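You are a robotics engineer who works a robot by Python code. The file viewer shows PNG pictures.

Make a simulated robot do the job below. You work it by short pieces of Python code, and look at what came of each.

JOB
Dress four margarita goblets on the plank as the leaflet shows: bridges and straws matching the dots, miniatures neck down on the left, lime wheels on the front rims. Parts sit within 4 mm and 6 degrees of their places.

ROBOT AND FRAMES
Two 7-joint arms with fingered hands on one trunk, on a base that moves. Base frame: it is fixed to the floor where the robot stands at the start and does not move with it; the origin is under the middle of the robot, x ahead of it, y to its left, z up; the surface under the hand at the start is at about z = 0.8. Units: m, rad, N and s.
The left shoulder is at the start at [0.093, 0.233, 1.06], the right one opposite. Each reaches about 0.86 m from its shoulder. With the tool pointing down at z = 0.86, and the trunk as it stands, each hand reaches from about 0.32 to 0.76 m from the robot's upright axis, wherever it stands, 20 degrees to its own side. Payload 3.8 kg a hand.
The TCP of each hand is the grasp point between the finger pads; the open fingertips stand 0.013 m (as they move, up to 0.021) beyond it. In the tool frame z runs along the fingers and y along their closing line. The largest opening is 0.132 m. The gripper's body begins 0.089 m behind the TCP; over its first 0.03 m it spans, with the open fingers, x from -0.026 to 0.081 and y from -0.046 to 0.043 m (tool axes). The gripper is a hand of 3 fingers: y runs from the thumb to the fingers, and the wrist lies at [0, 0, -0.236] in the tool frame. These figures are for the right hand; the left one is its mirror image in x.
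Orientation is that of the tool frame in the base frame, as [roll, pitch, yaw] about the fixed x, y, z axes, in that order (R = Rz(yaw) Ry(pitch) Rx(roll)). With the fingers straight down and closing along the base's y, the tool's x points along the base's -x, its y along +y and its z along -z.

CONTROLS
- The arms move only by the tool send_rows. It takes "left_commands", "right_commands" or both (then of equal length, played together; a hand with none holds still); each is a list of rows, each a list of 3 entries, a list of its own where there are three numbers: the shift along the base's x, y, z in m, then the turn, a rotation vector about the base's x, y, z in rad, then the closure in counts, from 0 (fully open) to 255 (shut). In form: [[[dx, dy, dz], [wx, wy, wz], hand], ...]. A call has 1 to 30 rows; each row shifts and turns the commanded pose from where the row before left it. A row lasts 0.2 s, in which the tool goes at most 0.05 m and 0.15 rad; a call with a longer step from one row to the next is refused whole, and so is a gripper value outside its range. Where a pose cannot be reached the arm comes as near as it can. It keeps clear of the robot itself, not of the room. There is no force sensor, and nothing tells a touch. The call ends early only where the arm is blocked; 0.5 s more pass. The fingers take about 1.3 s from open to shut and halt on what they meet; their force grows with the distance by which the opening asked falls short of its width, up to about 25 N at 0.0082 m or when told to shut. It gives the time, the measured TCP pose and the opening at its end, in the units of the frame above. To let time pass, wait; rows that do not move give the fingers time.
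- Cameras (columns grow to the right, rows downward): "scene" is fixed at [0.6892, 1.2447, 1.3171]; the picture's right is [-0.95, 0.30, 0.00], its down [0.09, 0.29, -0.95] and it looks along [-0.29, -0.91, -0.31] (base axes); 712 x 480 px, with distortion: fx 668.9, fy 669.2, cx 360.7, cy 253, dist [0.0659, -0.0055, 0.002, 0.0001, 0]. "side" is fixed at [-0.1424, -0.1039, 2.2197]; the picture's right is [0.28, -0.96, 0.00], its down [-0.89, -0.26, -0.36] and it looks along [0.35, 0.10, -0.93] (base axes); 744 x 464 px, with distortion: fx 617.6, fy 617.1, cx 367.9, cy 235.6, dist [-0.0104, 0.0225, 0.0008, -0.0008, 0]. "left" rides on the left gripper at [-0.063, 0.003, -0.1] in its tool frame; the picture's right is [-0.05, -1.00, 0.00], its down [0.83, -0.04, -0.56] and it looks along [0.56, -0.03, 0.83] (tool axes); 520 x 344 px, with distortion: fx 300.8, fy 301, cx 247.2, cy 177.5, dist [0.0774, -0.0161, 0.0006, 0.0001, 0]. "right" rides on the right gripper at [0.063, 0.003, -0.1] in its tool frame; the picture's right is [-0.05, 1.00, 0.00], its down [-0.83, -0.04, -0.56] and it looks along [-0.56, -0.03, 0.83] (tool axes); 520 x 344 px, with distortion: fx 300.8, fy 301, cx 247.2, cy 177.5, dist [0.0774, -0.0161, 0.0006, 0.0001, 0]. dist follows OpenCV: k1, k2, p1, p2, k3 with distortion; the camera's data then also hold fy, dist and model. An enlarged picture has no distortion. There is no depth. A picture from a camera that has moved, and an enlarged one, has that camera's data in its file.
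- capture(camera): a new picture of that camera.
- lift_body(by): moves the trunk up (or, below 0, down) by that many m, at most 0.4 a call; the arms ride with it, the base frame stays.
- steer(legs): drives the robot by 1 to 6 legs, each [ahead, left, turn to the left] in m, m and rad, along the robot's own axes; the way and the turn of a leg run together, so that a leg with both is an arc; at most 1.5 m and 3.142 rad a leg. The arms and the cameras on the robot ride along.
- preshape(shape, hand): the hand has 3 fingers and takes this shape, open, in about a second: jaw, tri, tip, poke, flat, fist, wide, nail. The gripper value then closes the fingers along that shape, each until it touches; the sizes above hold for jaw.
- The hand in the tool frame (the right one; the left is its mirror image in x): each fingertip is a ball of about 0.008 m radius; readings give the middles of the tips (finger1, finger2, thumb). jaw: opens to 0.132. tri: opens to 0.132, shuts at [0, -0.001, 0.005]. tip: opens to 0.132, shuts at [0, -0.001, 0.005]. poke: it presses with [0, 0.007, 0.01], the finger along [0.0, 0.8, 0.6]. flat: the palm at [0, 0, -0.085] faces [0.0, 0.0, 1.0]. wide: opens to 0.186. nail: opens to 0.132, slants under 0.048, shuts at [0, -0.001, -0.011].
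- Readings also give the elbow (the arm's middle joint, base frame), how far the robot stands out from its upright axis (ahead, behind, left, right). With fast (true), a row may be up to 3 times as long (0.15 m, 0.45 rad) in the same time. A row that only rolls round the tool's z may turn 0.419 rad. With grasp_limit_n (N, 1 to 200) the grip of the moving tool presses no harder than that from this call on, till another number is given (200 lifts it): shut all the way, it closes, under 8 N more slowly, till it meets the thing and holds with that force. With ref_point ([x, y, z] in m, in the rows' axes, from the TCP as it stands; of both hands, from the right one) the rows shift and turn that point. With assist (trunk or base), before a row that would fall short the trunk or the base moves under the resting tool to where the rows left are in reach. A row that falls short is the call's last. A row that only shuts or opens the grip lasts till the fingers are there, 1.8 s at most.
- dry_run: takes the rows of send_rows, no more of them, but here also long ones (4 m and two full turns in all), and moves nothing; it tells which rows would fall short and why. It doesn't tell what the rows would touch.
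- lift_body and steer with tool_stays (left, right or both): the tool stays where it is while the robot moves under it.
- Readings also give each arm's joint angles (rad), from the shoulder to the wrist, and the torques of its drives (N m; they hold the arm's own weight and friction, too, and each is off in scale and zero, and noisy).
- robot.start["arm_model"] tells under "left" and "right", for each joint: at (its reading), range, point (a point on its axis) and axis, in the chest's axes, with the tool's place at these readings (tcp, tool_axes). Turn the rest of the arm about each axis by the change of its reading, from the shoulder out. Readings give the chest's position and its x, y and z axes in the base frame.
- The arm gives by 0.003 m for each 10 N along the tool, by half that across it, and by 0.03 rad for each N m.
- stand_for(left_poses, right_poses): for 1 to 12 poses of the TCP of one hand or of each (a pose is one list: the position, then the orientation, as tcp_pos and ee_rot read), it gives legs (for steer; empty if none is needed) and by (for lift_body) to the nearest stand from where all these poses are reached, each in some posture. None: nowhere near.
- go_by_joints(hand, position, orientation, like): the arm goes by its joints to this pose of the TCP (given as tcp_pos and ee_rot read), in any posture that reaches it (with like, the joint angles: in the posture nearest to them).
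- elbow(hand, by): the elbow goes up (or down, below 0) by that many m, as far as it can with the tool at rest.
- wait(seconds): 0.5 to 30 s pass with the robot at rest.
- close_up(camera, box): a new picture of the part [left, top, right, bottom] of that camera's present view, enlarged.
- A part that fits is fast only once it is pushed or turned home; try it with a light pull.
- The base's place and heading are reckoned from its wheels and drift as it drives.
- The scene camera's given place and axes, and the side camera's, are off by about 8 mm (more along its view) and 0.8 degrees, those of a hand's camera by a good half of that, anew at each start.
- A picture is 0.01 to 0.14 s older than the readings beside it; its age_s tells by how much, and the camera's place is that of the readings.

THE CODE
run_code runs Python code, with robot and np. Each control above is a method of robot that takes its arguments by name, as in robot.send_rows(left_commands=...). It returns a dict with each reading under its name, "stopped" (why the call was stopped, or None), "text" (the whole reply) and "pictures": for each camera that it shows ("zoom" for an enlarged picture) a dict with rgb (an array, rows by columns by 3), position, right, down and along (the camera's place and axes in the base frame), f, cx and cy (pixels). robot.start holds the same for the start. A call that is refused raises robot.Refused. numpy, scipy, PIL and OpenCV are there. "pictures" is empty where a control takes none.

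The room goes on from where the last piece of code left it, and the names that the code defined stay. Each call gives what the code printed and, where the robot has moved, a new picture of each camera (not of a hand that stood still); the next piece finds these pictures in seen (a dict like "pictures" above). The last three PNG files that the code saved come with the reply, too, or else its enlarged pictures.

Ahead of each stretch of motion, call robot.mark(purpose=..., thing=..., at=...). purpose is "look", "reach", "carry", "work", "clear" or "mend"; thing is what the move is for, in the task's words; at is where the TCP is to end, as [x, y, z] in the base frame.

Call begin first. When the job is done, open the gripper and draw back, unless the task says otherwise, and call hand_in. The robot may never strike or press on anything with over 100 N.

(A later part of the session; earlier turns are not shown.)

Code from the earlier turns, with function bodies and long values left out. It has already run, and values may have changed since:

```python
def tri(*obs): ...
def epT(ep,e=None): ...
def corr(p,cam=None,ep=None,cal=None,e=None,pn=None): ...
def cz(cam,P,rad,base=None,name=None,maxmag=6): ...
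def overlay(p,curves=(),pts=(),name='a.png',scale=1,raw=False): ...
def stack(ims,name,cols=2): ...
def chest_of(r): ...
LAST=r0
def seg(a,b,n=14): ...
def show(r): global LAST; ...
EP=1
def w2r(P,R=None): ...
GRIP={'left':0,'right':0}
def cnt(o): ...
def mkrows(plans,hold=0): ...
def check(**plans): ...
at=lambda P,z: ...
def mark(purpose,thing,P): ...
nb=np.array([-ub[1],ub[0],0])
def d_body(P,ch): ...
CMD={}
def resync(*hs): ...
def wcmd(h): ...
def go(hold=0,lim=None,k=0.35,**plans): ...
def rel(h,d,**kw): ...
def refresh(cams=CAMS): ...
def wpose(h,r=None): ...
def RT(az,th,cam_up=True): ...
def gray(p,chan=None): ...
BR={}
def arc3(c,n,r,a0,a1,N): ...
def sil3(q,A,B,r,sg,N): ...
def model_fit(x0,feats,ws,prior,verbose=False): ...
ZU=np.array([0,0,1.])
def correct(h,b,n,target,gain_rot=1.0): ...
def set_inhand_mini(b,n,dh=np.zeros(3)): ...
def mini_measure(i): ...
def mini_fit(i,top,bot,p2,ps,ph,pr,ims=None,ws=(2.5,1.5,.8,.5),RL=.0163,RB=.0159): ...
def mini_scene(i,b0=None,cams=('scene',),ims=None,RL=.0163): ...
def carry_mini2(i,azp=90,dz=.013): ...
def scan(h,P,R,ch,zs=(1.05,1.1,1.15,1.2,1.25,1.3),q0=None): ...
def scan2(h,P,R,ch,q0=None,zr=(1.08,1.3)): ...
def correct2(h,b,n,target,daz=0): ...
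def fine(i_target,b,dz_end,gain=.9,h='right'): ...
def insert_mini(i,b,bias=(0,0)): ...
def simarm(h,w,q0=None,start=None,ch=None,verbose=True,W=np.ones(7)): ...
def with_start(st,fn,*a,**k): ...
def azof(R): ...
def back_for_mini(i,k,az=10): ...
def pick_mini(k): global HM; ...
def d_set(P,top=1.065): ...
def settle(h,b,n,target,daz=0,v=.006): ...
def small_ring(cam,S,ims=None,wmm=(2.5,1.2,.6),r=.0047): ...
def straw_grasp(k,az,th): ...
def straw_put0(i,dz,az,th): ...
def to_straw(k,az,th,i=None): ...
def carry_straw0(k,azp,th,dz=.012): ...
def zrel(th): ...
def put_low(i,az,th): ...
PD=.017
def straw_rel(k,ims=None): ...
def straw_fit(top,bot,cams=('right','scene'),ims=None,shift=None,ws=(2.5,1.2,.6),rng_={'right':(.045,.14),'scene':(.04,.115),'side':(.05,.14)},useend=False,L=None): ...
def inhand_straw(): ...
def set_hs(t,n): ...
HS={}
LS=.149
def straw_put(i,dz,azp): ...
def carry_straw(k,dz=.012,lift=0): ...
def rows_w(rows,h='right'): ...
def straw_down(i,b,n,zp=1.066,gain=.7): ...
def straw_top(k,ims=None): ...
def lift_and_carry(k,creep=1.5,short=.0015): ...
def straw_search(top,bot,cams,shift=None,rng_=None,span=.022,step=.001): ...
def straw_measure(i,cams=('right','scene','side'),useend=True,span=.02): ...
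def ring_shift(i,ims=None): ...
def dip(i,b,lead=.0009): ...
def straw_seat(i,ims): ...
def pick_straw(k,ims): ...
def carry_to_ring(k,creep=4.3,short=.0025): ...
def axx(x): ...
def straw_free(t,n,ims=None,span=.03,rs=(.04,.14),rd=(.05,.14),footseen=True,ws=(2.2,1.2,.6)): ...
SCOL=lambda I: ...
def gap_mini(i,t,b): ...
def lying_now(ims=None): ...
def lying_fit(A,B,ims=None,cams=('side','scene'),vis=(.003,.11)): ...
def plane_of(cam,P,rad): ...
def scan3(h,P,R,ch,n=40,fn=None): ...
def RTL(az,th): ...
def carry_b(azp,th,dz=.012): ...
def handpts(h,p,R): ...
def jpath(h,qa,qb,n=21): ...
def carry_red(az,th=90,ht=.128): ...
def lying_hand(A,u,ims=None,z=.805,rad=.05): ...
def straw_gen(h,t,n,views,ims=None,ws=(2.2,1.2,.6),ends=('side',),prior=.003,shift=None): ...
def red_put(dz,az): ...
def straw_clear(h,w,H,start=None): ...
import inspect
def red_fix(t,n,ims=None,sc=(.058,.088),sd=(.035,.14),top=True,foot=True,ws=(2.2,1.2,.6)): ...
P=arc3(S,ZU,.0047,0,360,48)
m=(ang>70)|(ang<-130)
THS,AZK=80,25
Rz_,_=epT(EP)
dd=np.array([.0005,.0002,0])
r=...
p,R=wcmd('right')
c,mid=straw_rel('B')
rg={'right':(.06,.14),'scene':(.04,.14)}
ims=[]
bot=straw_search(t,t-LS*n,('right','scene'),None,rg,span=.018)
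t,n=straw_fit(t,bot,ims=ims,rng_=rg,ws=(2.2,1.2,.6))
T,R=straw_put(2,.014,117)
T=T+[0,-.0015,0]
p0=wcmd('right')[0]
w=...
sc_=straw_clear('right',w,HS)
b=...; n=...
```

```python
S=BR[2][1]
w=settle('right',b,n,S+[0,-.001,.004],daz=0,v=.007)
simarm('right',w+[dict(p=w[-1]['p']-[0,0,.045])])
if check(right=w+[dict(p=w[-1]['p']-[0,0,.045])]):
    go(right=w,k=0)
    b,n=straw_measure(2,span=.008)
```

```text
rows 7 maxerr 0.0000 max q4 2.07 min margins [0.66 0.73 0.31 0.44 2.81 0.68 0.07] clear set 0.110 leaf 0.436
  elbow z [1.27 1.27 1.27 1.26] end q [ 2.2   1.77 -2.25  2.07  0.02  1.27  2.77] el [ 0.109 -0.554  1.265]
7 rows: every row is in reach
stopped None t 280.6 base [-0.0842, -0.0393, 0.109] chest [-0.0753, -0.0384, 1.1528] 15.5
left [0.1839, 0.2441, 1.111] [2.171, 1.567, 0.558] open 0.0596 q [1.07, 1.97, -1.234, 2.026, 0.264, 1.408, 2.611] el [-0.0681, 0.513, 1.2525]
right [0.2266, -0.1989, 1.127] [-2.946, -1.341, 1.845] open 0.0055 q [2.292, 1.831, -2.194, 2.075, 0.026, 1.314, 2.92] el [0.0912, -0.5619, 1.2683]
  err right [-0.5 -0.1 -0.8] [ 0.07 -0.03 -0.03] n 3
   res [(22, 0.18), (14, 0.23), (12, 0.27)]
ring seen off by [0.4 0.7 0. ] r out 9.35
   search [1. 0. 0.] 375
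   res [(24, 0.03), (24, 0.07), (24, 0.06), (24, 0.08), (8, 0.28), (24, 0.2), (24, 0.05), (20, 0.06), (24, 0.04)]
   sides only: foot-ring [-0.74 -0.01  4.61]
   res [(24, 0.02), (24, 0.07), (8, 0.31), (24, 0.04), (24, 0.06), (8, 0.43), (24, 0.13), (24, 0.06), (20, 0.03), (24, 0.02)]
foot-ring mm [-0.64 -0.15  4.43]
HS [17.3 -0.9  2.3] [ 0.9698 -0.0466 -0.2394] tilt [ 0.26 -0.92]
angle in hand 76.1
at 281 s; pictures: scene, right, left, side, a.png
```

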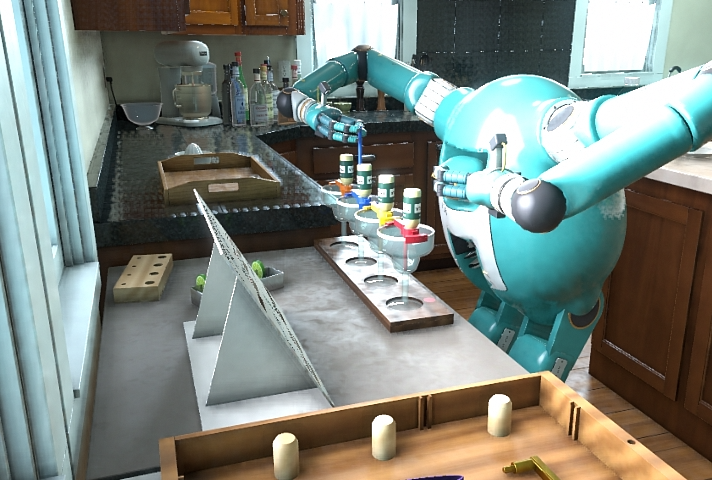

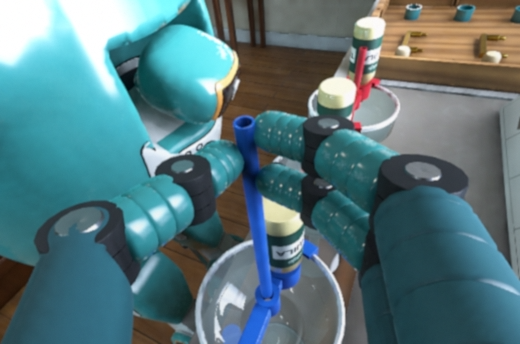

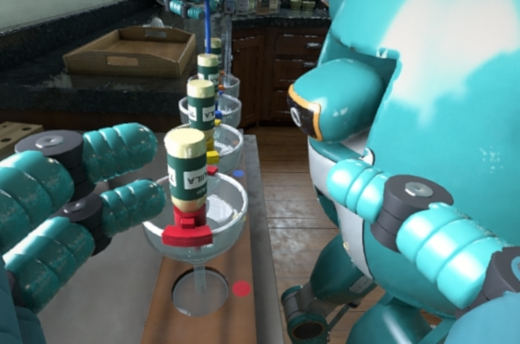

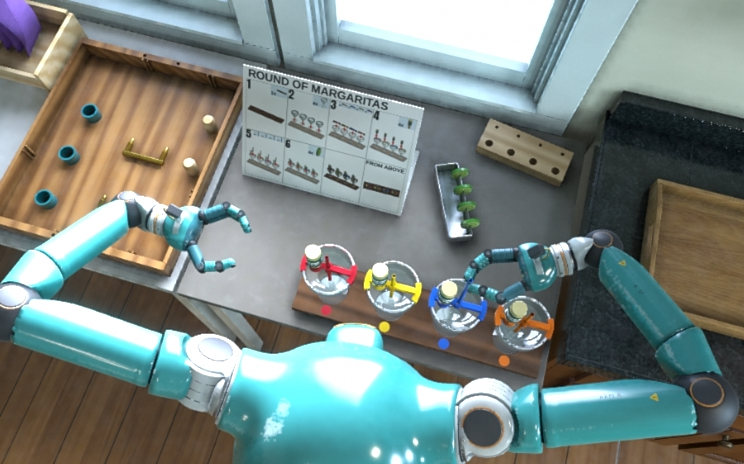

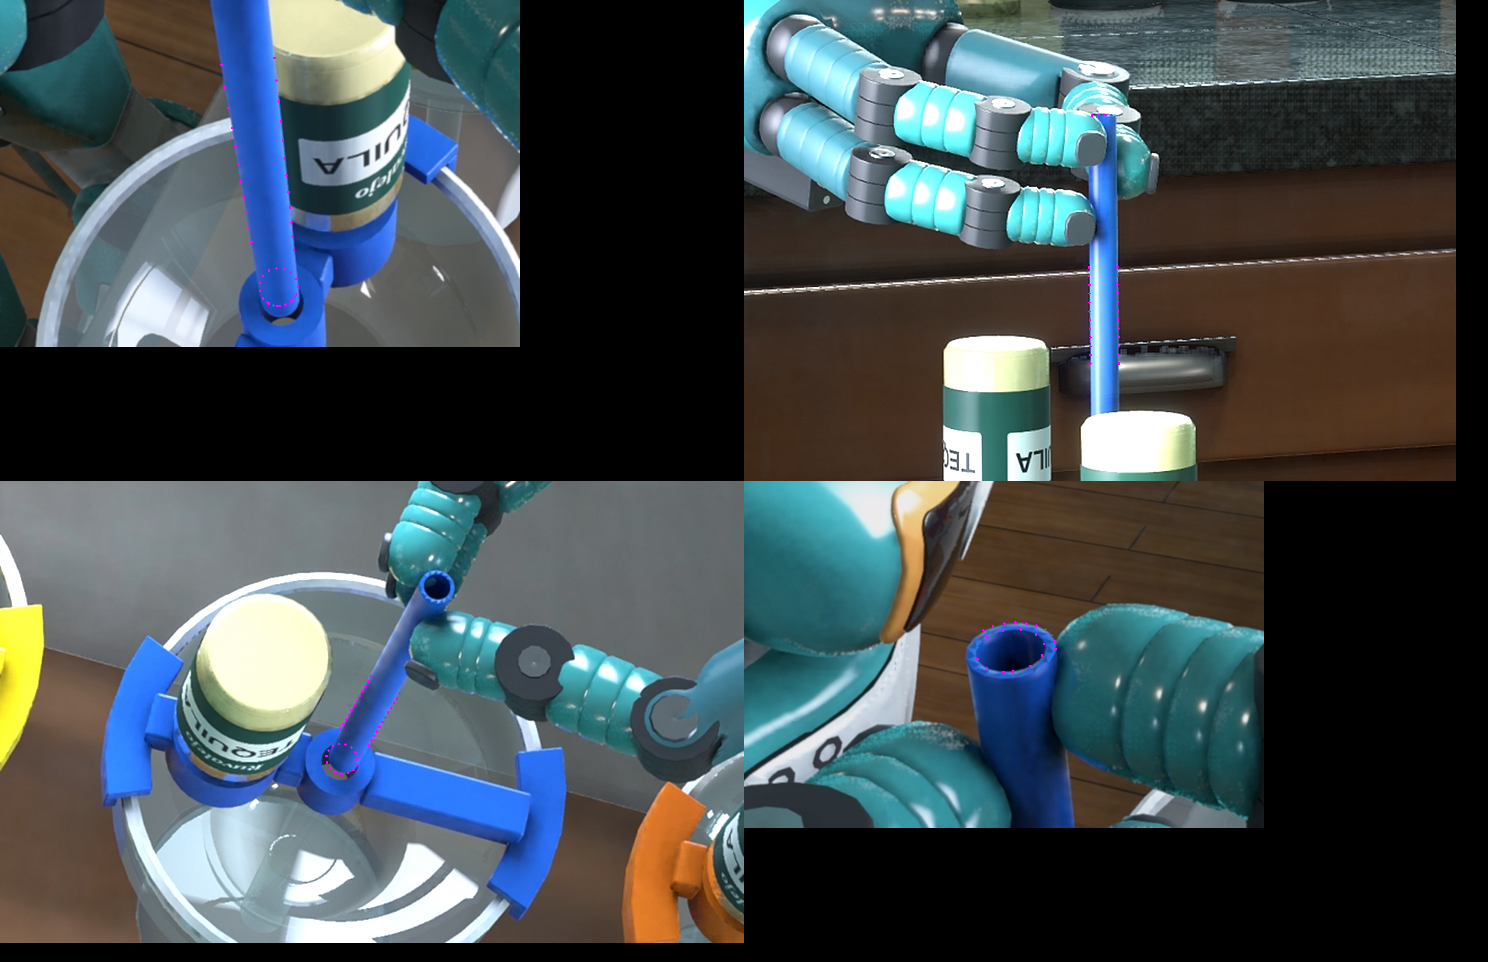

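```python
b,n,ok=dip(2,b,lead=.0008);print(ok)
```

```text
stopped None t 281.7 base [-0.0842, -0.0393, 0.109] chest [-0.0753, -0.0385, 1.1527] 15.5
left [0.1839, 0.244, 1.1108] [2.215, 1.569, 0.601] open 0.0596 q [1.07, 1.97, -1.234, 2.026, 0.264, 1.408, 2.611] el [-0.0661, 0.5107, 1.2572]
right [0.2287, -0.1997, 1.1181] [-2.947, -1.343, 1.844] open 0.0041 q [2.265, 1.819, -2.203, 2.07, 0.023, 1.311, 2.885] el [0.0925, -0.5578, 1.2674]
   res [(24, 0.03), (16, 0.07), (15, 0.02)]
ring seen off by [1.  0.9 0. ] r out 8.99
   search [-6.  3.  0.] 122
   res [(19, 0.59), (19, 0.48), (10, 0.18), (11, 0.4), (8, 0.07), (14, 0.52), (10, 0.34), (15, 0.18), (17, 0.31)]
   sides only: foot-ring [-5.18  3.83 -5.27]
   res [(18, 0.27), (16, 0.34), (8, 0.18), (10, 0.14), (8, 0.07), (14, 0.29), (11, 0.27), (15, 0.1), (6, 0.19)]
foot-ring mm [-5.32  3.89 -5.3 ]
HS [15.9 -2.9  0.9] [ 0.9558 -0.036  -0.2919] tilt [ 2.28 -3.5 ]
angle in hand 73.0
False
at 282 s; pictures: scene, right, left, side, a.png
```

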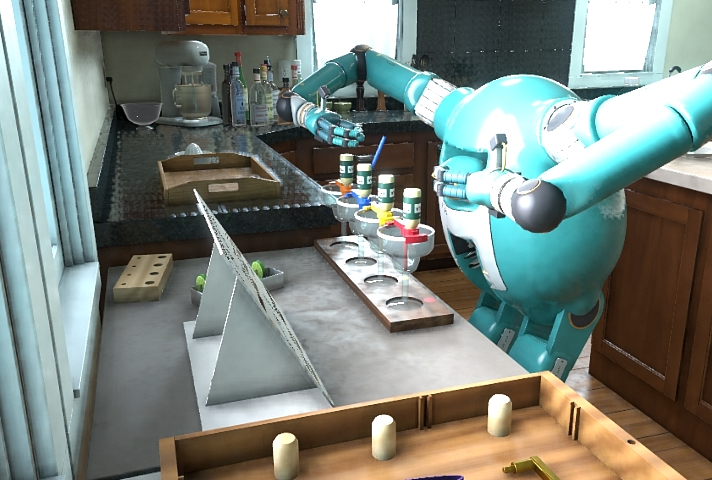

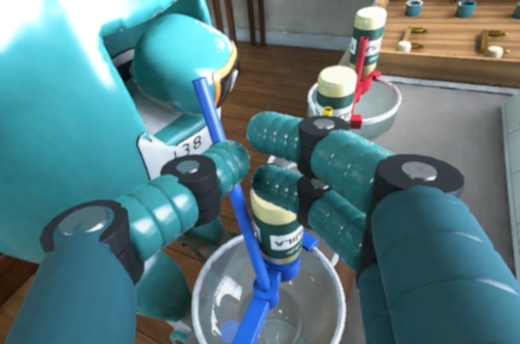

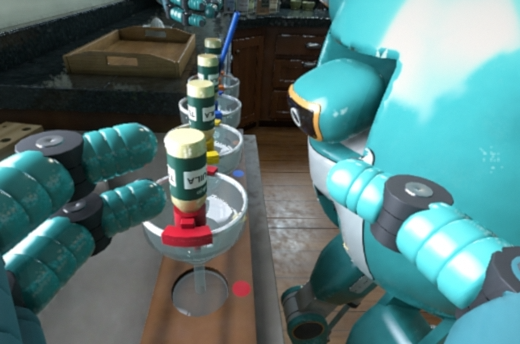

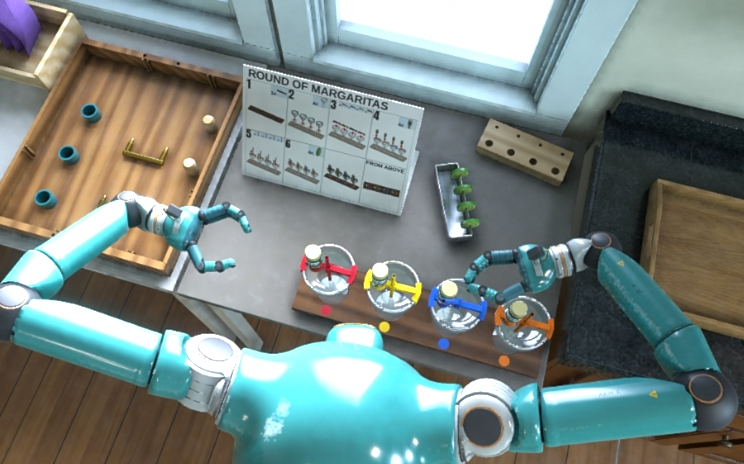

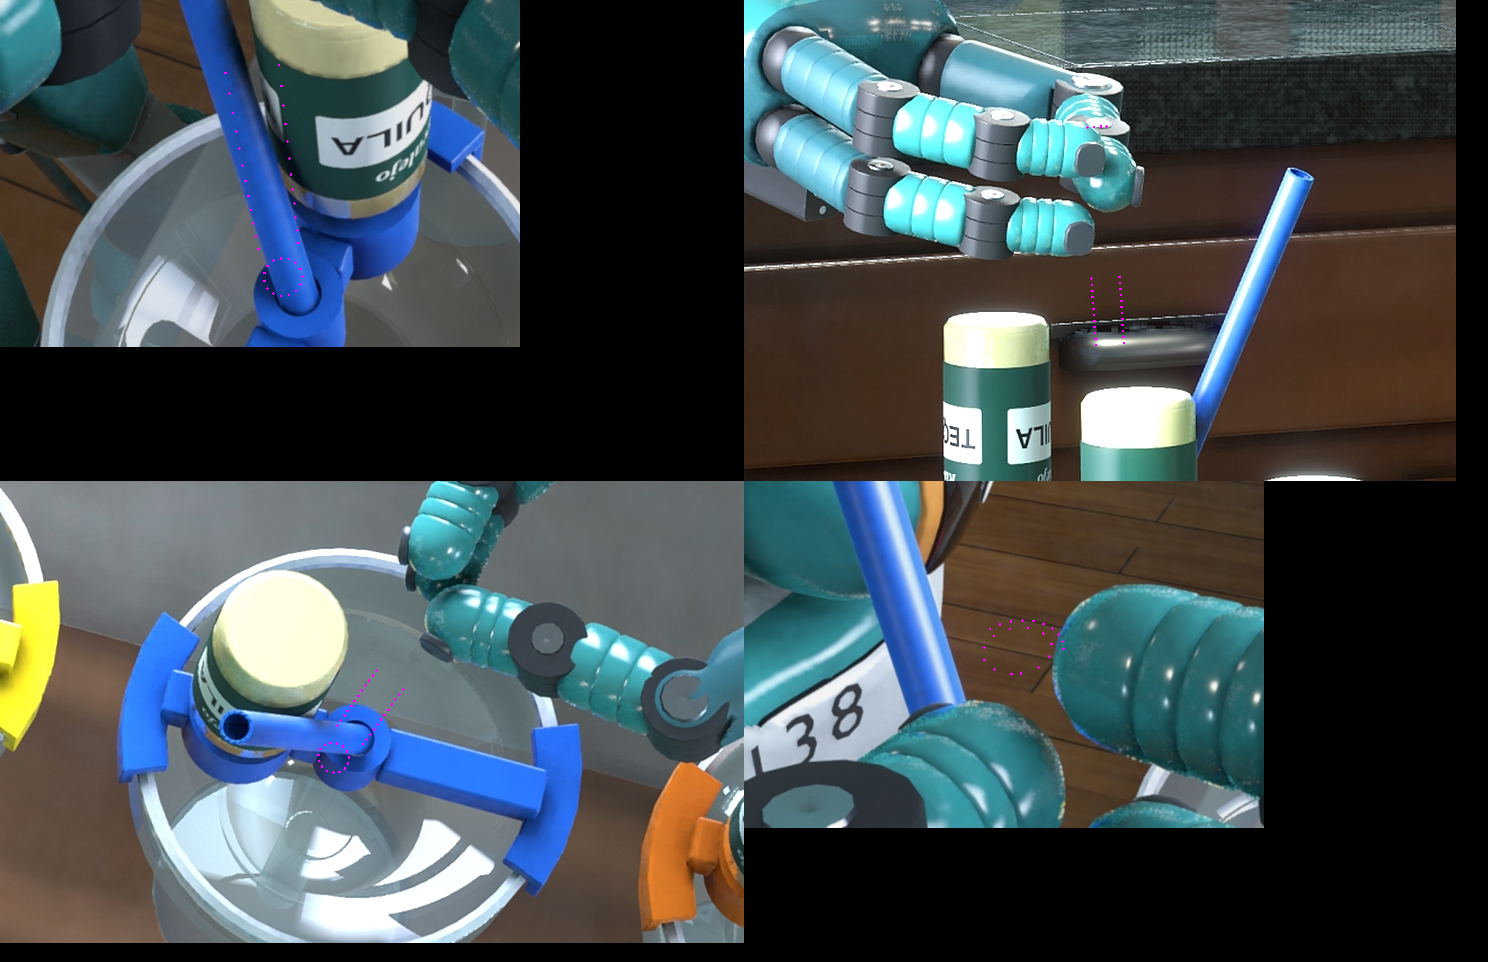

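```python
refresh()
S=BR[2][1]
ims=[cz('scene',S+[-.02,.02,.07],.09,maxmag=8),cz('side',S+[-.02,.01,.05],.04,maxmag=8),cz('left',S+[-.02,.02,.07],.09,maxmag=8),cz('right',S,.03,maxmag=8)]
stack(ims,'a.png');print(LAST['time_s'])
```

```text
281.7
at 282 s; pictures: a.png
```

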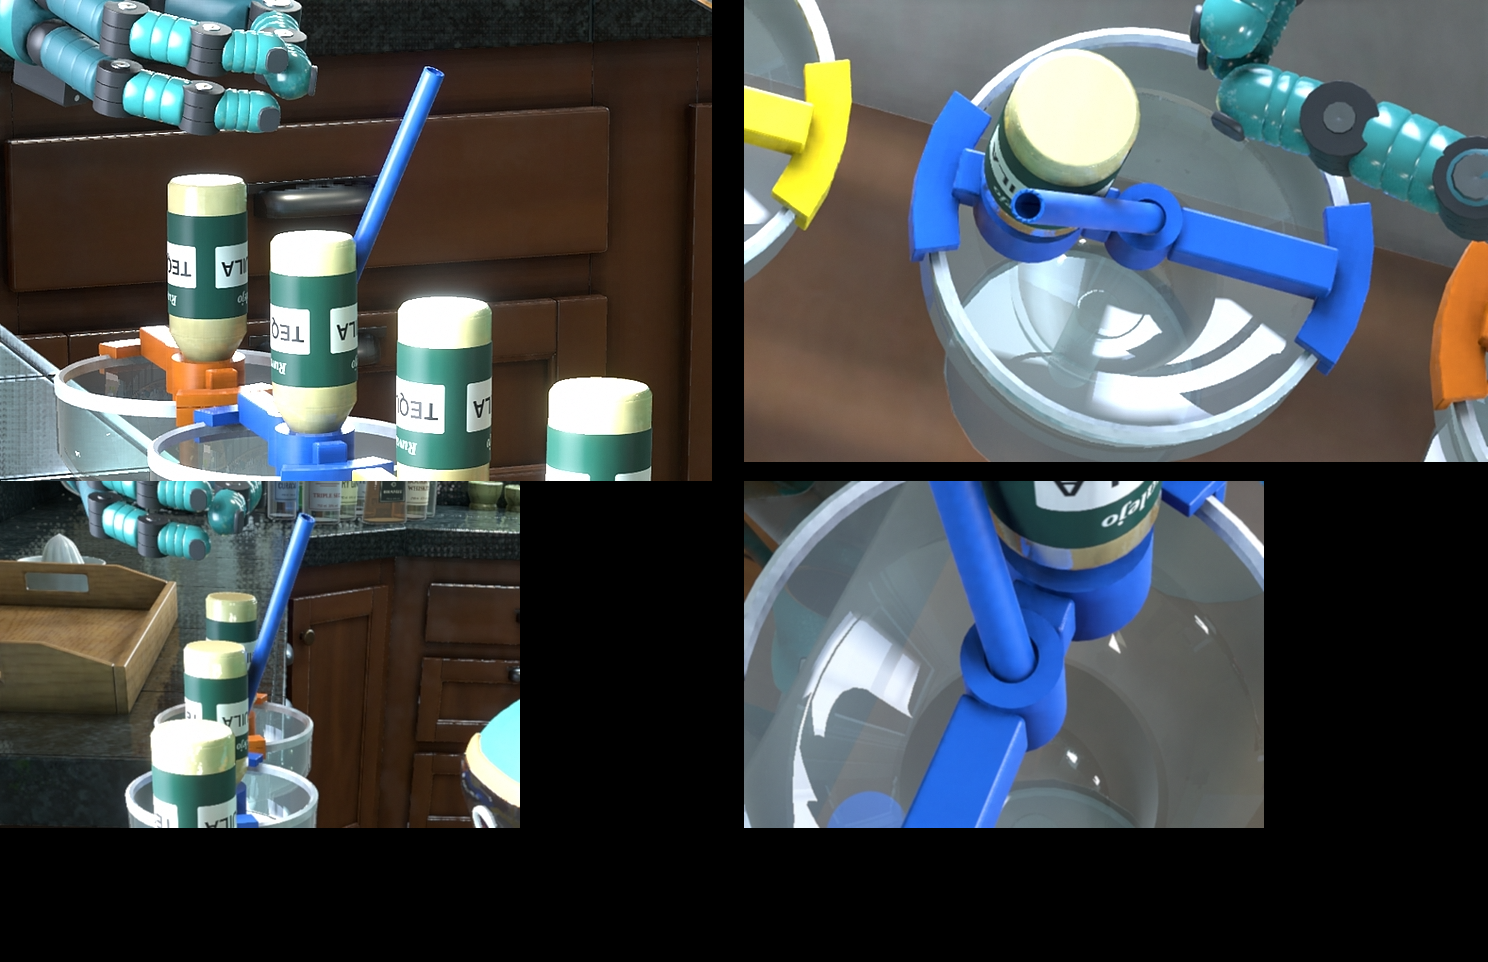

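```python
ps,pd=cz('scene',S+[-.02,.02,.09],.06,maxmag=8),cz('side',S+[-.02,.01,.05],.04,maxmag=8)
qs,qd=corr(ps),corr(pd)
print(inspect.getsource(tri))
p1=cz('scene',S+[-.02,.02,.07],.09,maxmag=8)
tb=tri([(corr(p1),(434,70)),(qd,(1029-744,205))]);print(tb)
tb=np.array(tb[0] if isinstance(tb,tuple) else tb);nb=tb-S;nb/=np.linalg.norm(nb)
def blue_fix(t,n,ims=None,sc=(.004,.065),sd=(.02,.125),ws=(2.2,1.2,.6),extra=()):
    ps,pd=cz('scene',t-n*.04,.055,maxmag=8),cz('side',t-n*.075,.04,maxmag=8);qs,qd=corr(ps),corr(pd);gs,gd=gray(ps),gray(pd);F=[];Q=[qs,qd]
    for sg in(1,-1):
        if sc: F.append((qs,gs,lambda x,q,sg=sg:sil3(q,axx(x)[0]-sc[0]*axx(x)[1],axx(x)[0]-sc[1]*axx(x)[1],.004,sg,24),1))
        F.append((qd,gd,lambda x,q,sg=sg:sil3(q,axx(x)[0]-sd[0]*axx(x)[1],axx(x)[0]-sd[1]*axx(x)[1],.004,sg,24),1))
    def endarc(x,q,s=1):
        t_,n_=axx(x);c=t_-LS*n_ if s>0 else t_;n_=n_*s;v=c-q['position'];v/=np.linalg.norm(v);e1=-n_-(-n_@v)*v;e1=e1-(e1@n_)*n_;e1/=np.linalg.norm(e1);e2=np.cross(n_,e1);a=np.radians(np.linspace(-55,55,12))
        return c+.004*(np.cos(a)[:,None]*e1+np.sin(a)[:,None]*e2)
    F.append((qs,gs,lambda x,q:endarc(x,q,-1),1))
    if 'foot' in extra: F.append((qd,gd,endarc,1))
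    F.append((qd,gd,lambda x,q:arc3(axx(x)[0],axx(x)[1],.003,0,360,24),1))
    x=model_fit(np.r_[t,t-LS*n],F,ws,np.array([.003]*3+[.01]*3),True);t,n=axx(x)
    if ims is not None:
        for q in Q: ims.append(overlay(q,[fn(x,qq)[::2] for qq,g,fn,w in F if qq is q],name=None,raw=True))
    print('top',t,'foot-ring',((t-LS*n-BR[2][1])*1000).round(2),'n',n.round(3),'tilt',np.degrees(np.arccos(n[2])).round(1));return t,n
ims=[];tb,nb=blue_fix(tb,nb,ims);stack(ims,'a.png')
P=seg(tb,tb-LS*nb,150);m=P[:,2]<1.064;print('gap to mini',(np.linalg.norm(P[m,:2]-BR[2][0][:2],axis=1).min()-.0203)*1000)
```

```text
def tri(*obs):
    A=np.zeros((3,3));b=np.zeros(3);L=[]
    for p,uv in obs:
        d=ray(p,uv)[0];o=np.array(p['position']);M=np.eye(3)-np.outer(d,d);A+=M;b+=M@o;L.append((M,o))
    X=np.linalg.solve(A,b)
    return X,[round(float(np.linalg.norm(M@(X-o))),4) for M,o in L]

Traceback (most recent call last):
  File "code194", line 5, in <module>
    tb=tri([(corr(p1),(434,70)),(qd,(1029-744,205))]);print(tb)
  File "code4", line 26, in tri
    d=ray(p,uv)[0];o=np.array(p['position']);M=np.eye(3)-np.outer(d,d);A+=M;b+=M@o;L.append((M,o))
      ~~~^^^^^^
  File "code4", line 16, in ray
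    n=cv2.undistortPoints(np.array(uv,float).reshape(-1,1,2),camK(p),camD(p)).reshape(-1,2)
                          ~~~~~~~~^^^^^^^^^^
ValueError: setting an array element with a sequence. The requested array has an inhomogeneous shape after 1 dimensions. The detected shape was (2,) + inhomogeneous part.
at 282 s; pictures: 1666_zoom.png, 1667_zoom.png, 1668_zoom.png
```

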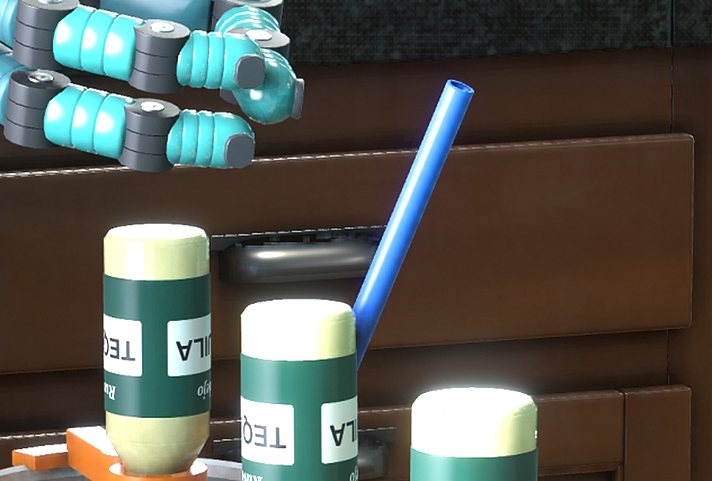

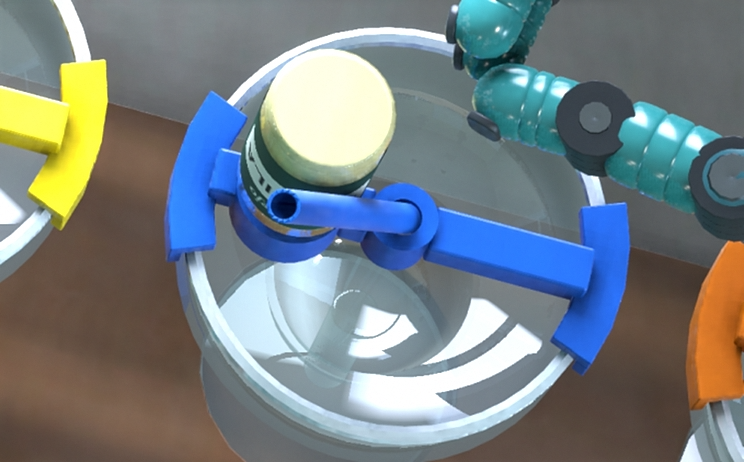

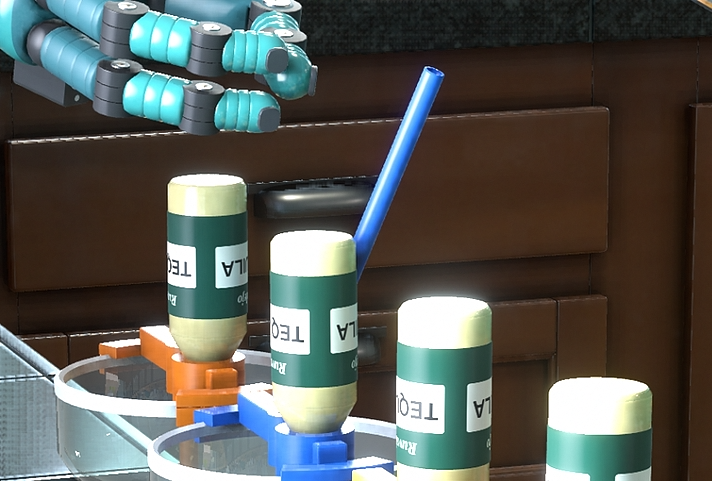

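```python
tb,e=tri((corr(p1),(434,70)),(qd,(285,205)));print(tb,e)
nb=tb-S;nb/=np.linalg.norm(nb)
def blue_fix(t,n,ims=None,sc=(.004,.065),sd=(.02,.125),ws=(2.2,1.2,.6),extra=()):
    ps,pd=cz('scene',t-n*.04,.055,maxmag=8),cz('side',t-n*.075,.04,maxmag=8);qs,qd=corr(ps),corr(pd);gs,gd=gray(ps),gray(pd);F=[];Q=[qs,qd]
    for sg in(1,-1):
        if sc: F.append((qs,gs,lambda x,q,sg=sg:sil3(q,axx(x)[0]-sc[0]*axx(x)[1],axx(x)[0]-sc[1]*axx(x)[1],.004,sg,24),1))
        F.append((qd,gd,lambda x,q,sg=sg:sil3(q,axx(x)[0]-sd[0]*axx(x)[1],axx(x)[0]-sd[1]*axx(x)[1],.004,sg,24),1))
    def endarc(x,q,s=1):
        t_,n_=axx(x);c=t_-LS*n_ if s>0 else t_;n_=n_*s;v=c-q['position'];v/=np.linalg.norm(v);e1=-n_-(-n_@v)*v;e1=e1-(e1@n_)*n_;e1/=np.linalg.norm(e1);e2=np.cross(n_,e1);a=np.radians(np.linspace(-55,55,12))
        return c+.004*(np.cos(a)[:,None]*e1+np.sin(a)[:,None]*e2)
    if 'notop' not in extra: F.append((qs,gs,lambda x,q:endarc(x,q,-1),1))
    if 'foot' in extra: F.append((qd,gd,endarc,1))
    F.append((qd,gd,lambda x,q:arc3(axx(x)[0],axx(x)[1],.003,0,360,24),1))
    x=model_fit(np.r_[t,t-LS*n],F,ws,np.array([.003]*3+[.01]*3),True);t,n=axx(x)
    if ims is not None:
        for q in Q: ims.append(overlay(q,[fn(x,qq)[::2] for qq,g,fn,w in F if qq is q],name=None,raw=True))
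    print('top',t,'foot-ring',((t-LS*n-BR[2][1])*1000).round(2),'n',n.round(3),'tilt',np.degrees(np.arccos(n[2])).round(1));return t,n
ims=[];tb,nb=blue_fix(tb,nb,ims);stack(ims,'a.png')
P=seg(tb,tb-LS*nb,150);m=P[:,2]<1.064;print('gap to mini',(np.linalg.norm(P[m,:2]-BR[2][0][:2],axis=1).min()-.0203)*1000)
```

```text
[ 0.1815 -0.1556  1.1241] [0.0, 0.0]
   res [(24, 0.04), (24, 0.01), (24, 0.03), (24, 0.03), (12, 0.06), (24, 0.03)]
top [ 0.1814 -0.1552  1.1239] foot-ring [ 0.53 -1.08 -3.04] n [-0.309  0.253  0.917] tilt 23.5
gap to mini 2.559604821703244
at 282 s; pictures: a.png
```

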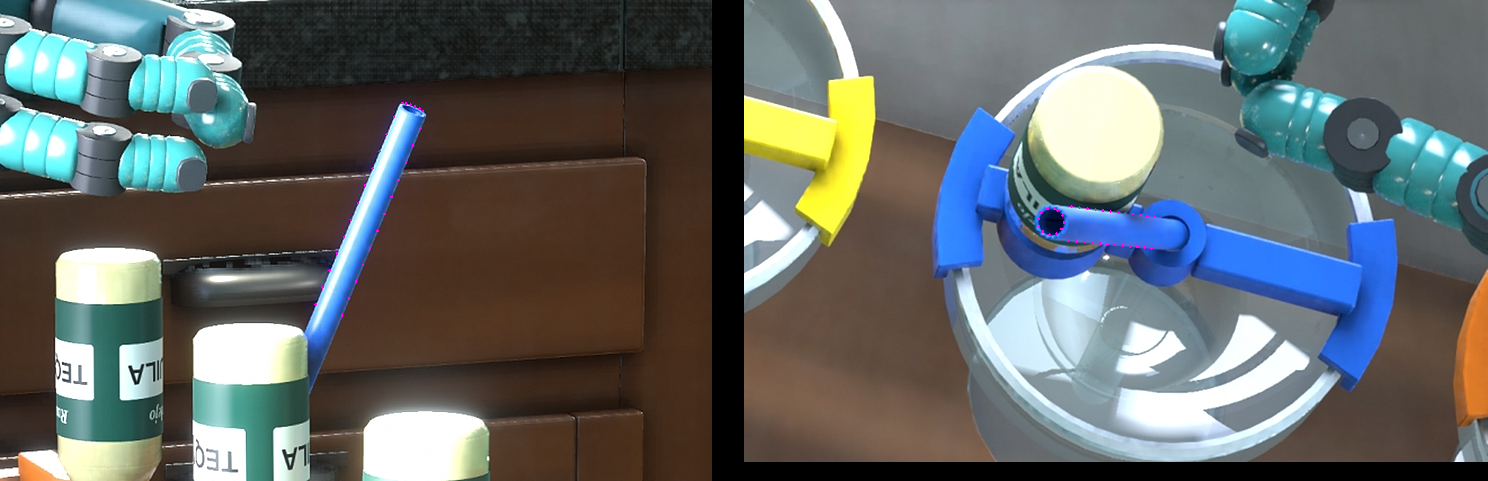

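```python
ch=chest_of(LAST)
def Rsq(h,n,az):
    u=np.array([np.cos(np.radians(az)),np.sin(np.radians(az)),0]);z=u-ZU*(u@n)/n[2];z/=np.linalg.norm(z);x=n if h=='right' else -n
    return np.c_[x,np.cross(z,x),z]
def fullhand(h,p,R,op=.02):
    sx=1 if h=='right' else -1;L=[]
    o=op/2+.008
    for x in(-.012,.012): L+=[[x,o,-.011,.0085],[x,o+.022,-.012,.0095],[x,.052+op*.12,-.04,.012],[x,.035,-.085,.012]]
    L+=[[0,-o,-.011,.0085],[0,-o-.018,-.022,.0105],[0,-.052-op*.12,-.045,.012],[0,-.035,-.085,.012]]
    for y in(-.018,0,.018):
        for z in(-.105,-.125,-.14): L.append([0,y,z,.028])
    L+=[[.066,0,-.11,.02],[-.04,0,-.145,.018],[-.04,0,-.165,.018],[0,0,-.17,.034],[0,0,-.2,.038],[0,0,-.236,.04]]
    L=np.array(L);L[:,0]*=sx;return L[:,:3]@R.T+p,L[:,3]
def hand_clear(h,w,op=.02,start=None):
    c0=CMD[h]
    if start is not None: CMD[h]=w2r(*start)
    rows,smp=mkrows({h:w});CMD[h]=c0;out=[]
    for p,R in zip(*smp[h]):
        P,r=fullhand(h,p,R,op);a=d_set(P)-r;b=d_body(P,ch)-r;out.append([a.min(),a.argmin(),b.min(),b.argmin()])
    return np.array(out)
def mendplan(h,az,az2,zp=1.095):
    R=Rsq(h,nb,az);G=tb-.019*nb+.005*R[:,2]+.001*R[:,1];R2=Rsq(h,ZU,az2);U=S+[0,0,LS-.019-.004]+.005*R2[:,2]+.001*R2[:,1]
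    return G,R,U,R2,at(U,zp)
for h,L in(('right',[(100,105),(110,115),(120,120),(130,130),(140,130)]),('left',[(-100,-100),(-115,-115),(-130,-130)])):
    for az,az2 in L:
        G,R,U,R2,D=mendplan(h,az,az2)
        w=([dict(p=[.25,.05,1.15],R=R)] if h=='left' else [])+[dict(p=G-R[:,2]*.03,R=R),dict(p=G),dict(p=U,R=R2),dict(p=D)]
        print(h,az,az2);simarm(h,w);hc=hand_clear(h,w);print('   set',hc[hc[:,0].argmin(),:2].round(3),hc[:,0].argmin(),len(hc),'body',hc[hc[:,2].argmin(),2:].round(3))
```

```text
right 100 105
 rows 11 maxerr 0.0000 max q4 2.46 min margins [0.64 0.41 0.15 0.05 2.62 0.73 0.06] clear set 0.068 leaf 0.452
  elbow z [1.26 1.24 1.22 1.24 1.25 1.25] end q [ 2.22  1.87 -2.41  2.2   0.24  1.15  2.53] el [ 0.079 -0.568  1.252]
   set [ 0.002 12.   ] 11 12 body [ 0.097 10.   ]
right 110 115
 rows 10 maxerr 0.0000 max q4 2.35 min margins [0.62 0.57 0.26 0.16 2.62 0.7  0.08] clear set 0.080 leaf 0.429
  elbow z [1.26 1.25 1.25 1.26 1.26] end q [ 2.12  1.73 -2.3   2.09  0.24  1.3   2.52] el [ 0.121 -0.551  1.26 ]
   set [ 0.005 12.   ] 10 11 body [ 0.105 10.   ]
right 120 120
 rows 10 maxerr 0.0000 max q4 2.26 min margins [0.62 0.72 0.32 0.25 2.64 0.63 0.11] clear set 0.085 leaf 0.412
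  elbow z [1.27 1.27 1.27 1.27 1.26] end q [ 2.08  1.67 -2.25  2.04  0.22  1.37  2.53] el [ 0.139 -0.542  1.26 ]
   set [ 0.009 12.   ] 10 11 body [ 0.114 10.   ]
right 130 130
 rows 10 maxerr 0.0000 max q4 2.15 min margins [0.63 0.76 0.37 0.37 2.66 0.49 0.12] clear set 0.099 leaf 0.377
  elbow z [1.27 1.28 1.29 1.27 1.26] end q [ 2.04  1.54 -2.19  1.95  0.2   1.51  2.53] el [ 0.174 -0.52   1.261]
   set [0.013 0.   ] 10 11 body [ 0.128 10.   ]
right 140 130
 rows 11 maxerr 0.0000 max q4 2.07 min margins [0.65 0.77 0.37 0.44 2.66 0.49 0.12] clear set 0.099 leaf 0.370
  elbow z [1.27 1.28 1.3  1.28 1.27 1.26] end q [ 2.03  1.55 -2.18  1.95  0.19  1.51  2.54] el [ 0.174 -0.521  1.26 ]
   set [0.013 0.   ] 11 12 body [0.127 4.   ]
left -100 -100
 rows 18 maxerr 0.0000 max q4 2.24 min margins [1.31 0.61 1.18 0.28 2.39 0.62 0.4 ] clear set -0.038 leaf 0.259
  elbow z [1.25 1.23 1.19 1.14 1.11 1.06 1.06 1.12 1.14] end q [ 1.64  0.73 -1.39  2.07  0.46  0.21  2.53] el [0.238 0.33  1.134]
   set [-0.04 26.  ] 11 19 body [ 0.035 10.   ]
left -115 -115
 rows 18 maxerr 0.0000 max q4 2.06 min margins [1.27 0.61 1.17 0.46 2.6  0.62 0.09] clear set 0.004 leaf 0.219
  elbow z [1.25 1.22 1.17 1.14 1.12 1.1  1.1  1.14 1.14] end q [ 1.68  0.65 -1.4   1.82  0.11  0.6   2.89] el [0.249 0.303 1.139]
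   set [-0.009 14.   ] 12 19 body [ 0.049 10.   ]
left -130 -130
 rows 19 maxerr 0.0000 max q4 2.03 min margins [1.22 0.62 1.16 0.48 2.61 0.59 0.02] clear set 0.048 leaf 0.180
  elbow z [1.25 1.21 1.17 1.15 1.14 1.12 1.11 1.12 1.15 1.14] end q [ 1.72  0.51 -1.41  1.54  0.04  1.    2.97] el [0.261 0.257 1.14 ]
   set [ 0.016 12.   ] 13 20 body [ 0.067 10.   ]
at 282 s; pictures: none, as the robot has not moved
```

```python
G,R,U,R2,D=mendplan('right',134,130,1.075)
mark('mend','blue straw',G)
r=robot.preshape(shape='nail',hand='right');show(r);GRIP['right']=0;resync('right')
w=[dict(p=G-R[:,2]*.028,R=R,g=cnt(.036),b=.012,v=.012),dict(p=G,g=cnt(.026),v=.012)]
simarm('right',w+[dict(p=U,R=R2),dict(p=D)]);print(hand_clear('right',w+[dict(p=U,R=R2),dict(p=D)]).round(3))
rows,smp=mkrows({'right':w});print([x[2] for x in rows['right']])
SP=seg(tb,tb-LS*nb,100)
print([round(min(np.linalg.norm(SP-c,axis=1).min()-r_-.004 for c,r_ in zip(*fullhand('right',p,Rr,.026))),4) for p,Rr in zip(*smp['right'])])
check(right=w+[dict(p=U,R=R2),dict(p=D)])
```

```text
stopped None t 282.8 base [-0.0842, -0.0393, 0.109] chest [-0.0754, -0.0384, 1.1528] 15.5
left [0.1838, 0.2441, 1.111] [2.179, 1.569, 0.567] open 0.0596 q [1.07, 1.97, -1.234, 2.026, 0.264, 1.408, 2.611] el [-0.0681, 0.5101, 1.2533]
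right [0.2286, -0.1995, 1.1183] [-2.945, -1.341, 1.845] open 0.1318 q [2.267, 1.819, -2.203, 2.07, 0.023, 1.309, 2.885] el [0.0925, -0.5578, 1.2674]
 rows 14 maxerr 0.0000 max q4 2.13 min margins [0.64 0.76 0.37 0.38 2.66 0.49 0.12] clear set 0.084 leaf 0.372
  elbow z [1.27 1.28 1.29 1.29 1.29 1.27 1.26] end q [ 1.99  1.51 -2.2   1.93  0.19  1.5   2.48] el [ 0.183 -0.516  1.254]
[[ 0.045  0.     0.149 10.   ]
 [ 0.043  0.     0.148 10.   ]
 [ 0.04   0.     0.146 10.   ]
 [ 0.037  0.     0.143 10.   ]
 [ 0.036  0.     0.141 10.   ]
 [ 0.036  0.     0.139 10.   ]
 [ 0.034  0.     0.135 10.   ]
 [ 0.03   0.     0.125  4.   ]
 [ 0.028  0.     0.125  4.   ]
 [ 0.027  0.     0.132  4.   ]
 [ 0.028  1.     0.143 10.   ]
 [ 0.027  0.     0.152 10.   ]
 [ 0.017  0.     0.162 10.   ]
 [ 0.004  0.     0.166  8.   ]
 [ 0.003  0.     0.167  8.   ]]
[14, 47, 83, 120, 157, 184, 193, 201, 205]
[np.float64(0.0542), np.float64(0.052), np.float64(0.0471), np.float64(0.0416), np.float64(0.0361), np.float64(0.0308), np.float64(0.0268), np.float64(0.0182), np.float64(0.0109), np.float64(0.0084)]
14 rows: every row is in reach
at 283 s; pictures: scene, right, left, side
```

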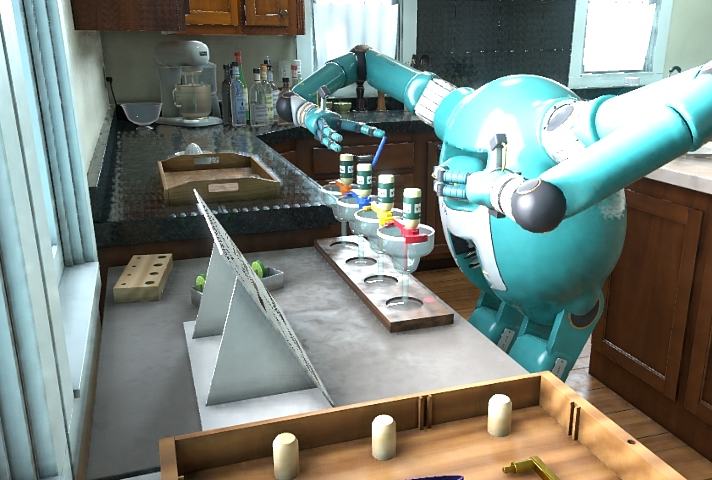

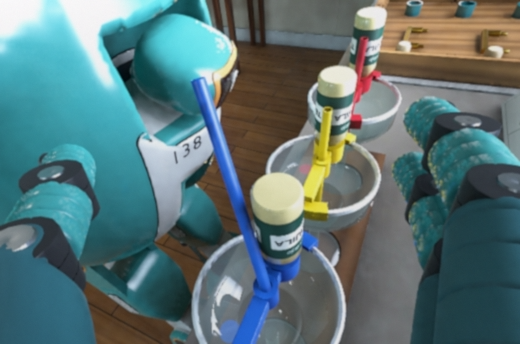

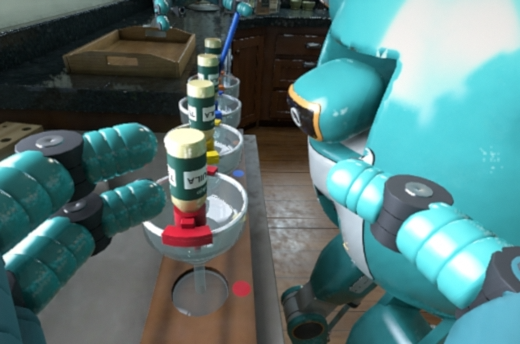

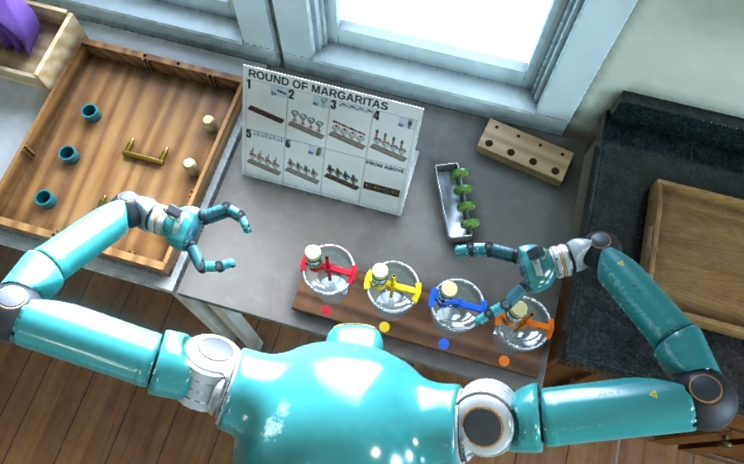

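```python
go(right=w,lim=25);refresh()
ims=[];tb2,nb2=blue_fix(tb,nb,ims,sc=(.04,.065),sd=(.05,.125),extra=('notop',),ws=(1.2,.6))
pp,Rm=wpose('right');print('pinch point in hand',(Rm.T@(tb-.019*nb-pp)*1000).round(1),(Rm.T@nb).round(3),LAST['right_fingertips'])
ims.append(overlay(cz('right',tb-.015*nb,.025),[arc3(tb,nb,.004,0,360,20),seg(tb,tb-.05*nb,10)],name=None))
stack(ims,'a.png')
```

```text
stopped None t 285.1 base [-0.0842, -0.0393, 0.109] chest [-0.0755, -0.0385, 1.1528] 15.5
left [0.1837, 0.244, 1.111] [2.146, 1.569, 0.533] open 0.0596 q [1.07, 1.97, -1.234, 2.026, 0.264, 1.408, 2.611] el [-0.0681, 0.5101, 1.2533]
right [0.1806, -0.1586, 1.104] [3.04, -1.164, 2.444] open 0.0294 q [2.297, 1.637, -2.107, 2.173, -0.098, 1.272, 2.843] el [0.1413, -0.5271, 1.2903]
  err right [-0.6 -2.1 -0.5] [ 0.03  0.25 -0.18] n 9
   res [(24, 0.06), (24, 0.05), (24, 0.06), (24, 0.04), (24, 0.02)]
top [ 0.1797 -0.1546  1.1236] foot-ring [ 0.4  -0.77 -2.71] n [-0.319  0.255  0.913] tilt 24.1
pinch point in hand [ 1.4  0.7 -4.1] [ 1.    -0.004  0.004] [[0.0123, 0.0219, -0.0109], [-0.0118, 0.0215, -0.011], [0.0004, -0.0268, -0.012]]
at 285 s; pictures: scene, right, side, a.png
```

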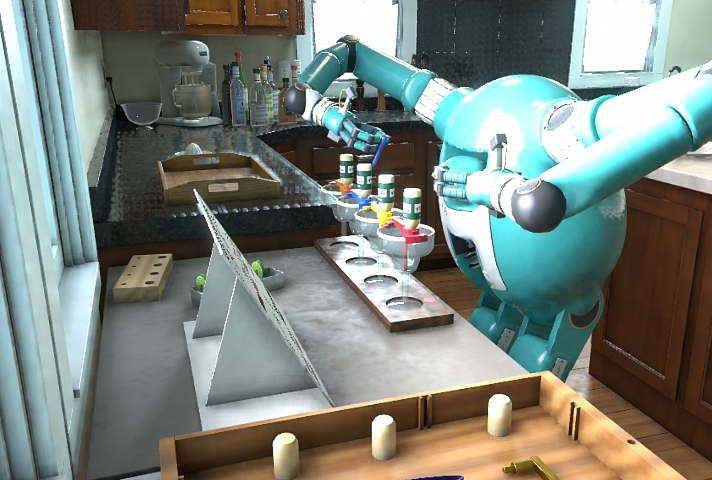

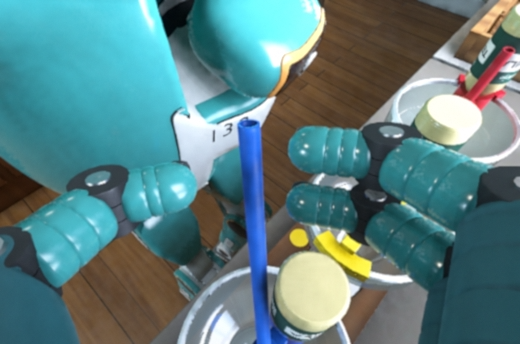

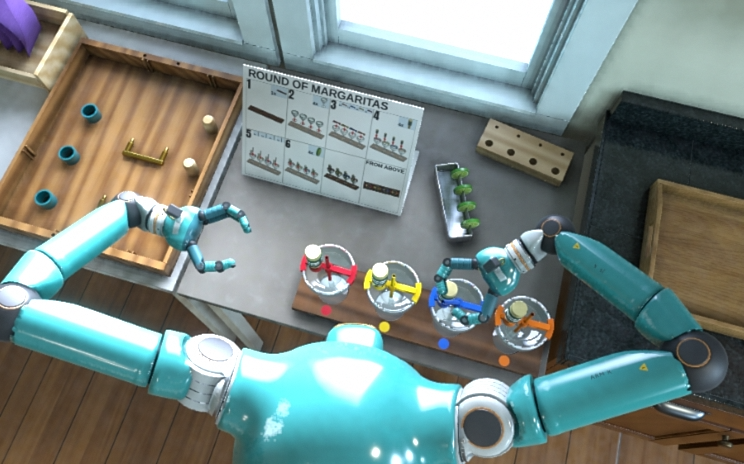

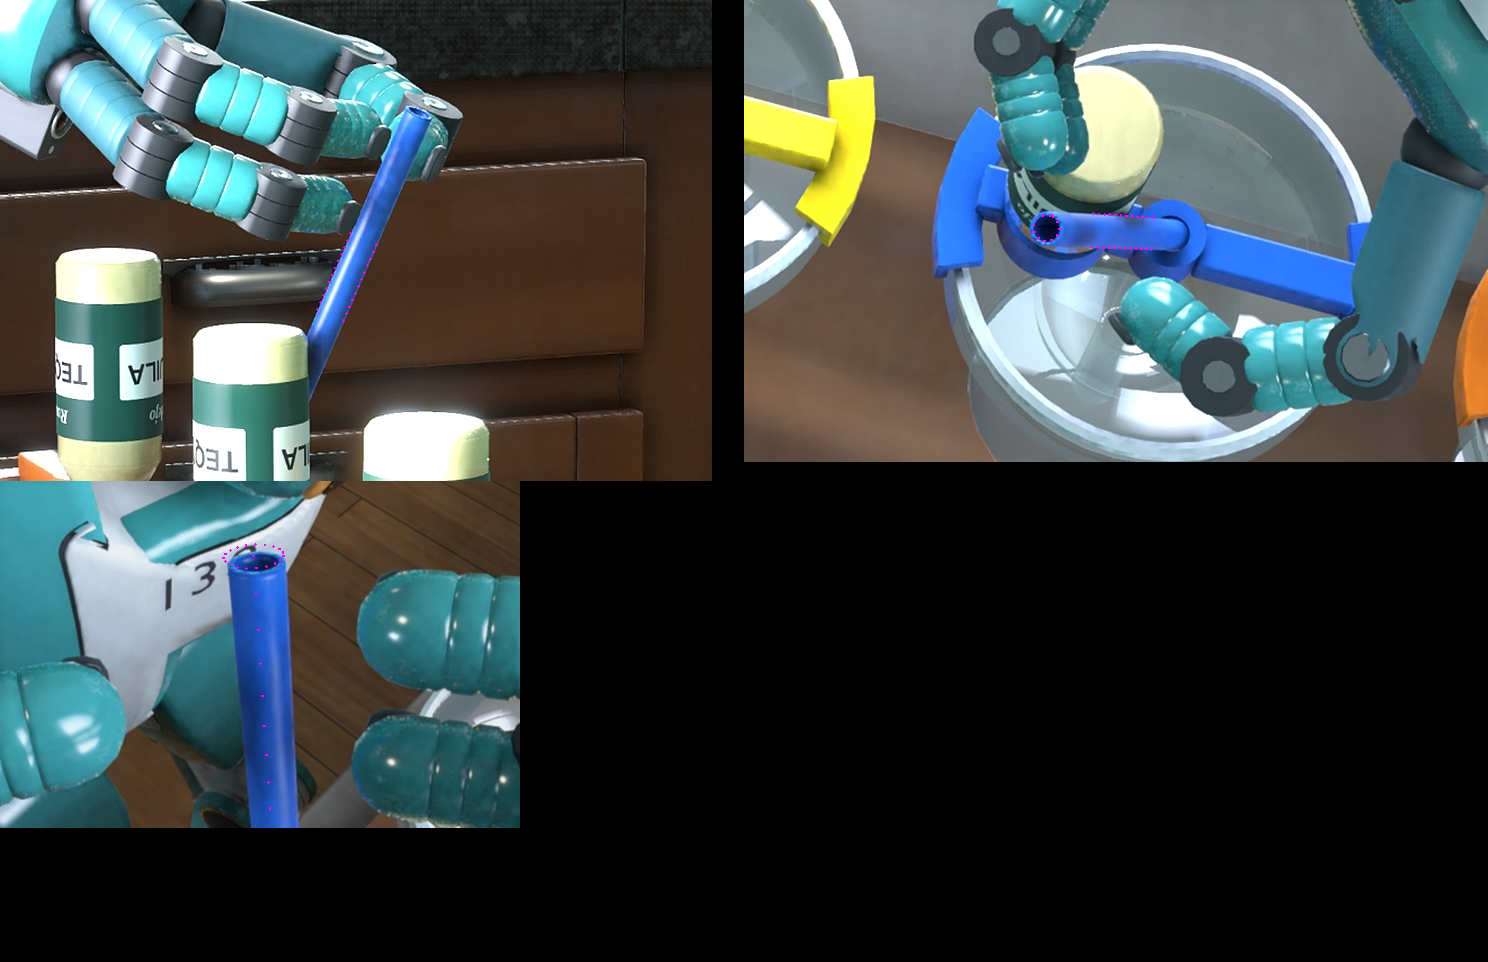

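```python
dd=Rm[:,2]*.003+Rm[:,0]*.0007;Rz_,_=epT(EP)
r=robot.send_rows(right_commands=[[list(map(float,Rz_.T@dd)),[0,0,0],cnt(.018)],[[0,0,0],[0,0,0],255]],grasp_limit_n=5);GRIP['right']=255;show(r)
p,R=wcmd('right');CMD['right']=w2r(p+dd,R)
refresh()
ims=[];tb3,nb3=blue_fix(tb2,nb2,ims,sc=(.045,.065),sd=(.05,.125),extra=('notop',),ws=(2.2,1.2,.6))
pp,Rm=wpose('right');print('top in hand',(Rm.T@(tb3-pp)*1000).round(1),(Rm.T@nb3).round(3),LAST['right_fingertips'])
ims.append(overlay(cz('right',tb3-.015*nb3,.025),[arc3(tb3,nb3,.004,0,360,20),seg(tb3,tb3-.05*nb3,10)],name=None))
stack(ims,'a.png')
```

```text
stopped None t 286.8 base [-0.0842, -0.0393, 0.109] chest [-0.0754, -0.0384, 1.1528] 15.5
left [0.1838, 0.2441, 1.111] [2.149, 1.569, 0.538] open 0.0596 q [1.07, 1.97, -1.234, 2.026, 0.264, 1.408, 2.611] el [-0.0681, 0.5101, 1.2533]
right [0.1795, -0.155, 1.105] [3.04, -1.164, 2.443] open 0.0001 q [2.297, 1.634, -2.103, 2.18, -0.096, 1.264, 2.845] el [0.1444, -0.5279, 1.2914]
   res [(24, 0.19), (22, 0.31), (17, 0.25), (22, 0.15), (21, 0.2)]
top [ 0.1822 -0.1551  1.1146] foot-ring [ 3.7  -7.24 -9.66] n [-0.325  0.295  0.899] tilt 26.0
top in hand [ 9.2 -0.2 -3.5] [0.999 0.014 0.048] [[0.0122, 0.0042, -0.0109], [-0.0126, 0.0045, -0.0112], [-0.0004, -0.0077, -0.012]]
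at 287 s; pictures: scene, right, side, a.png
```

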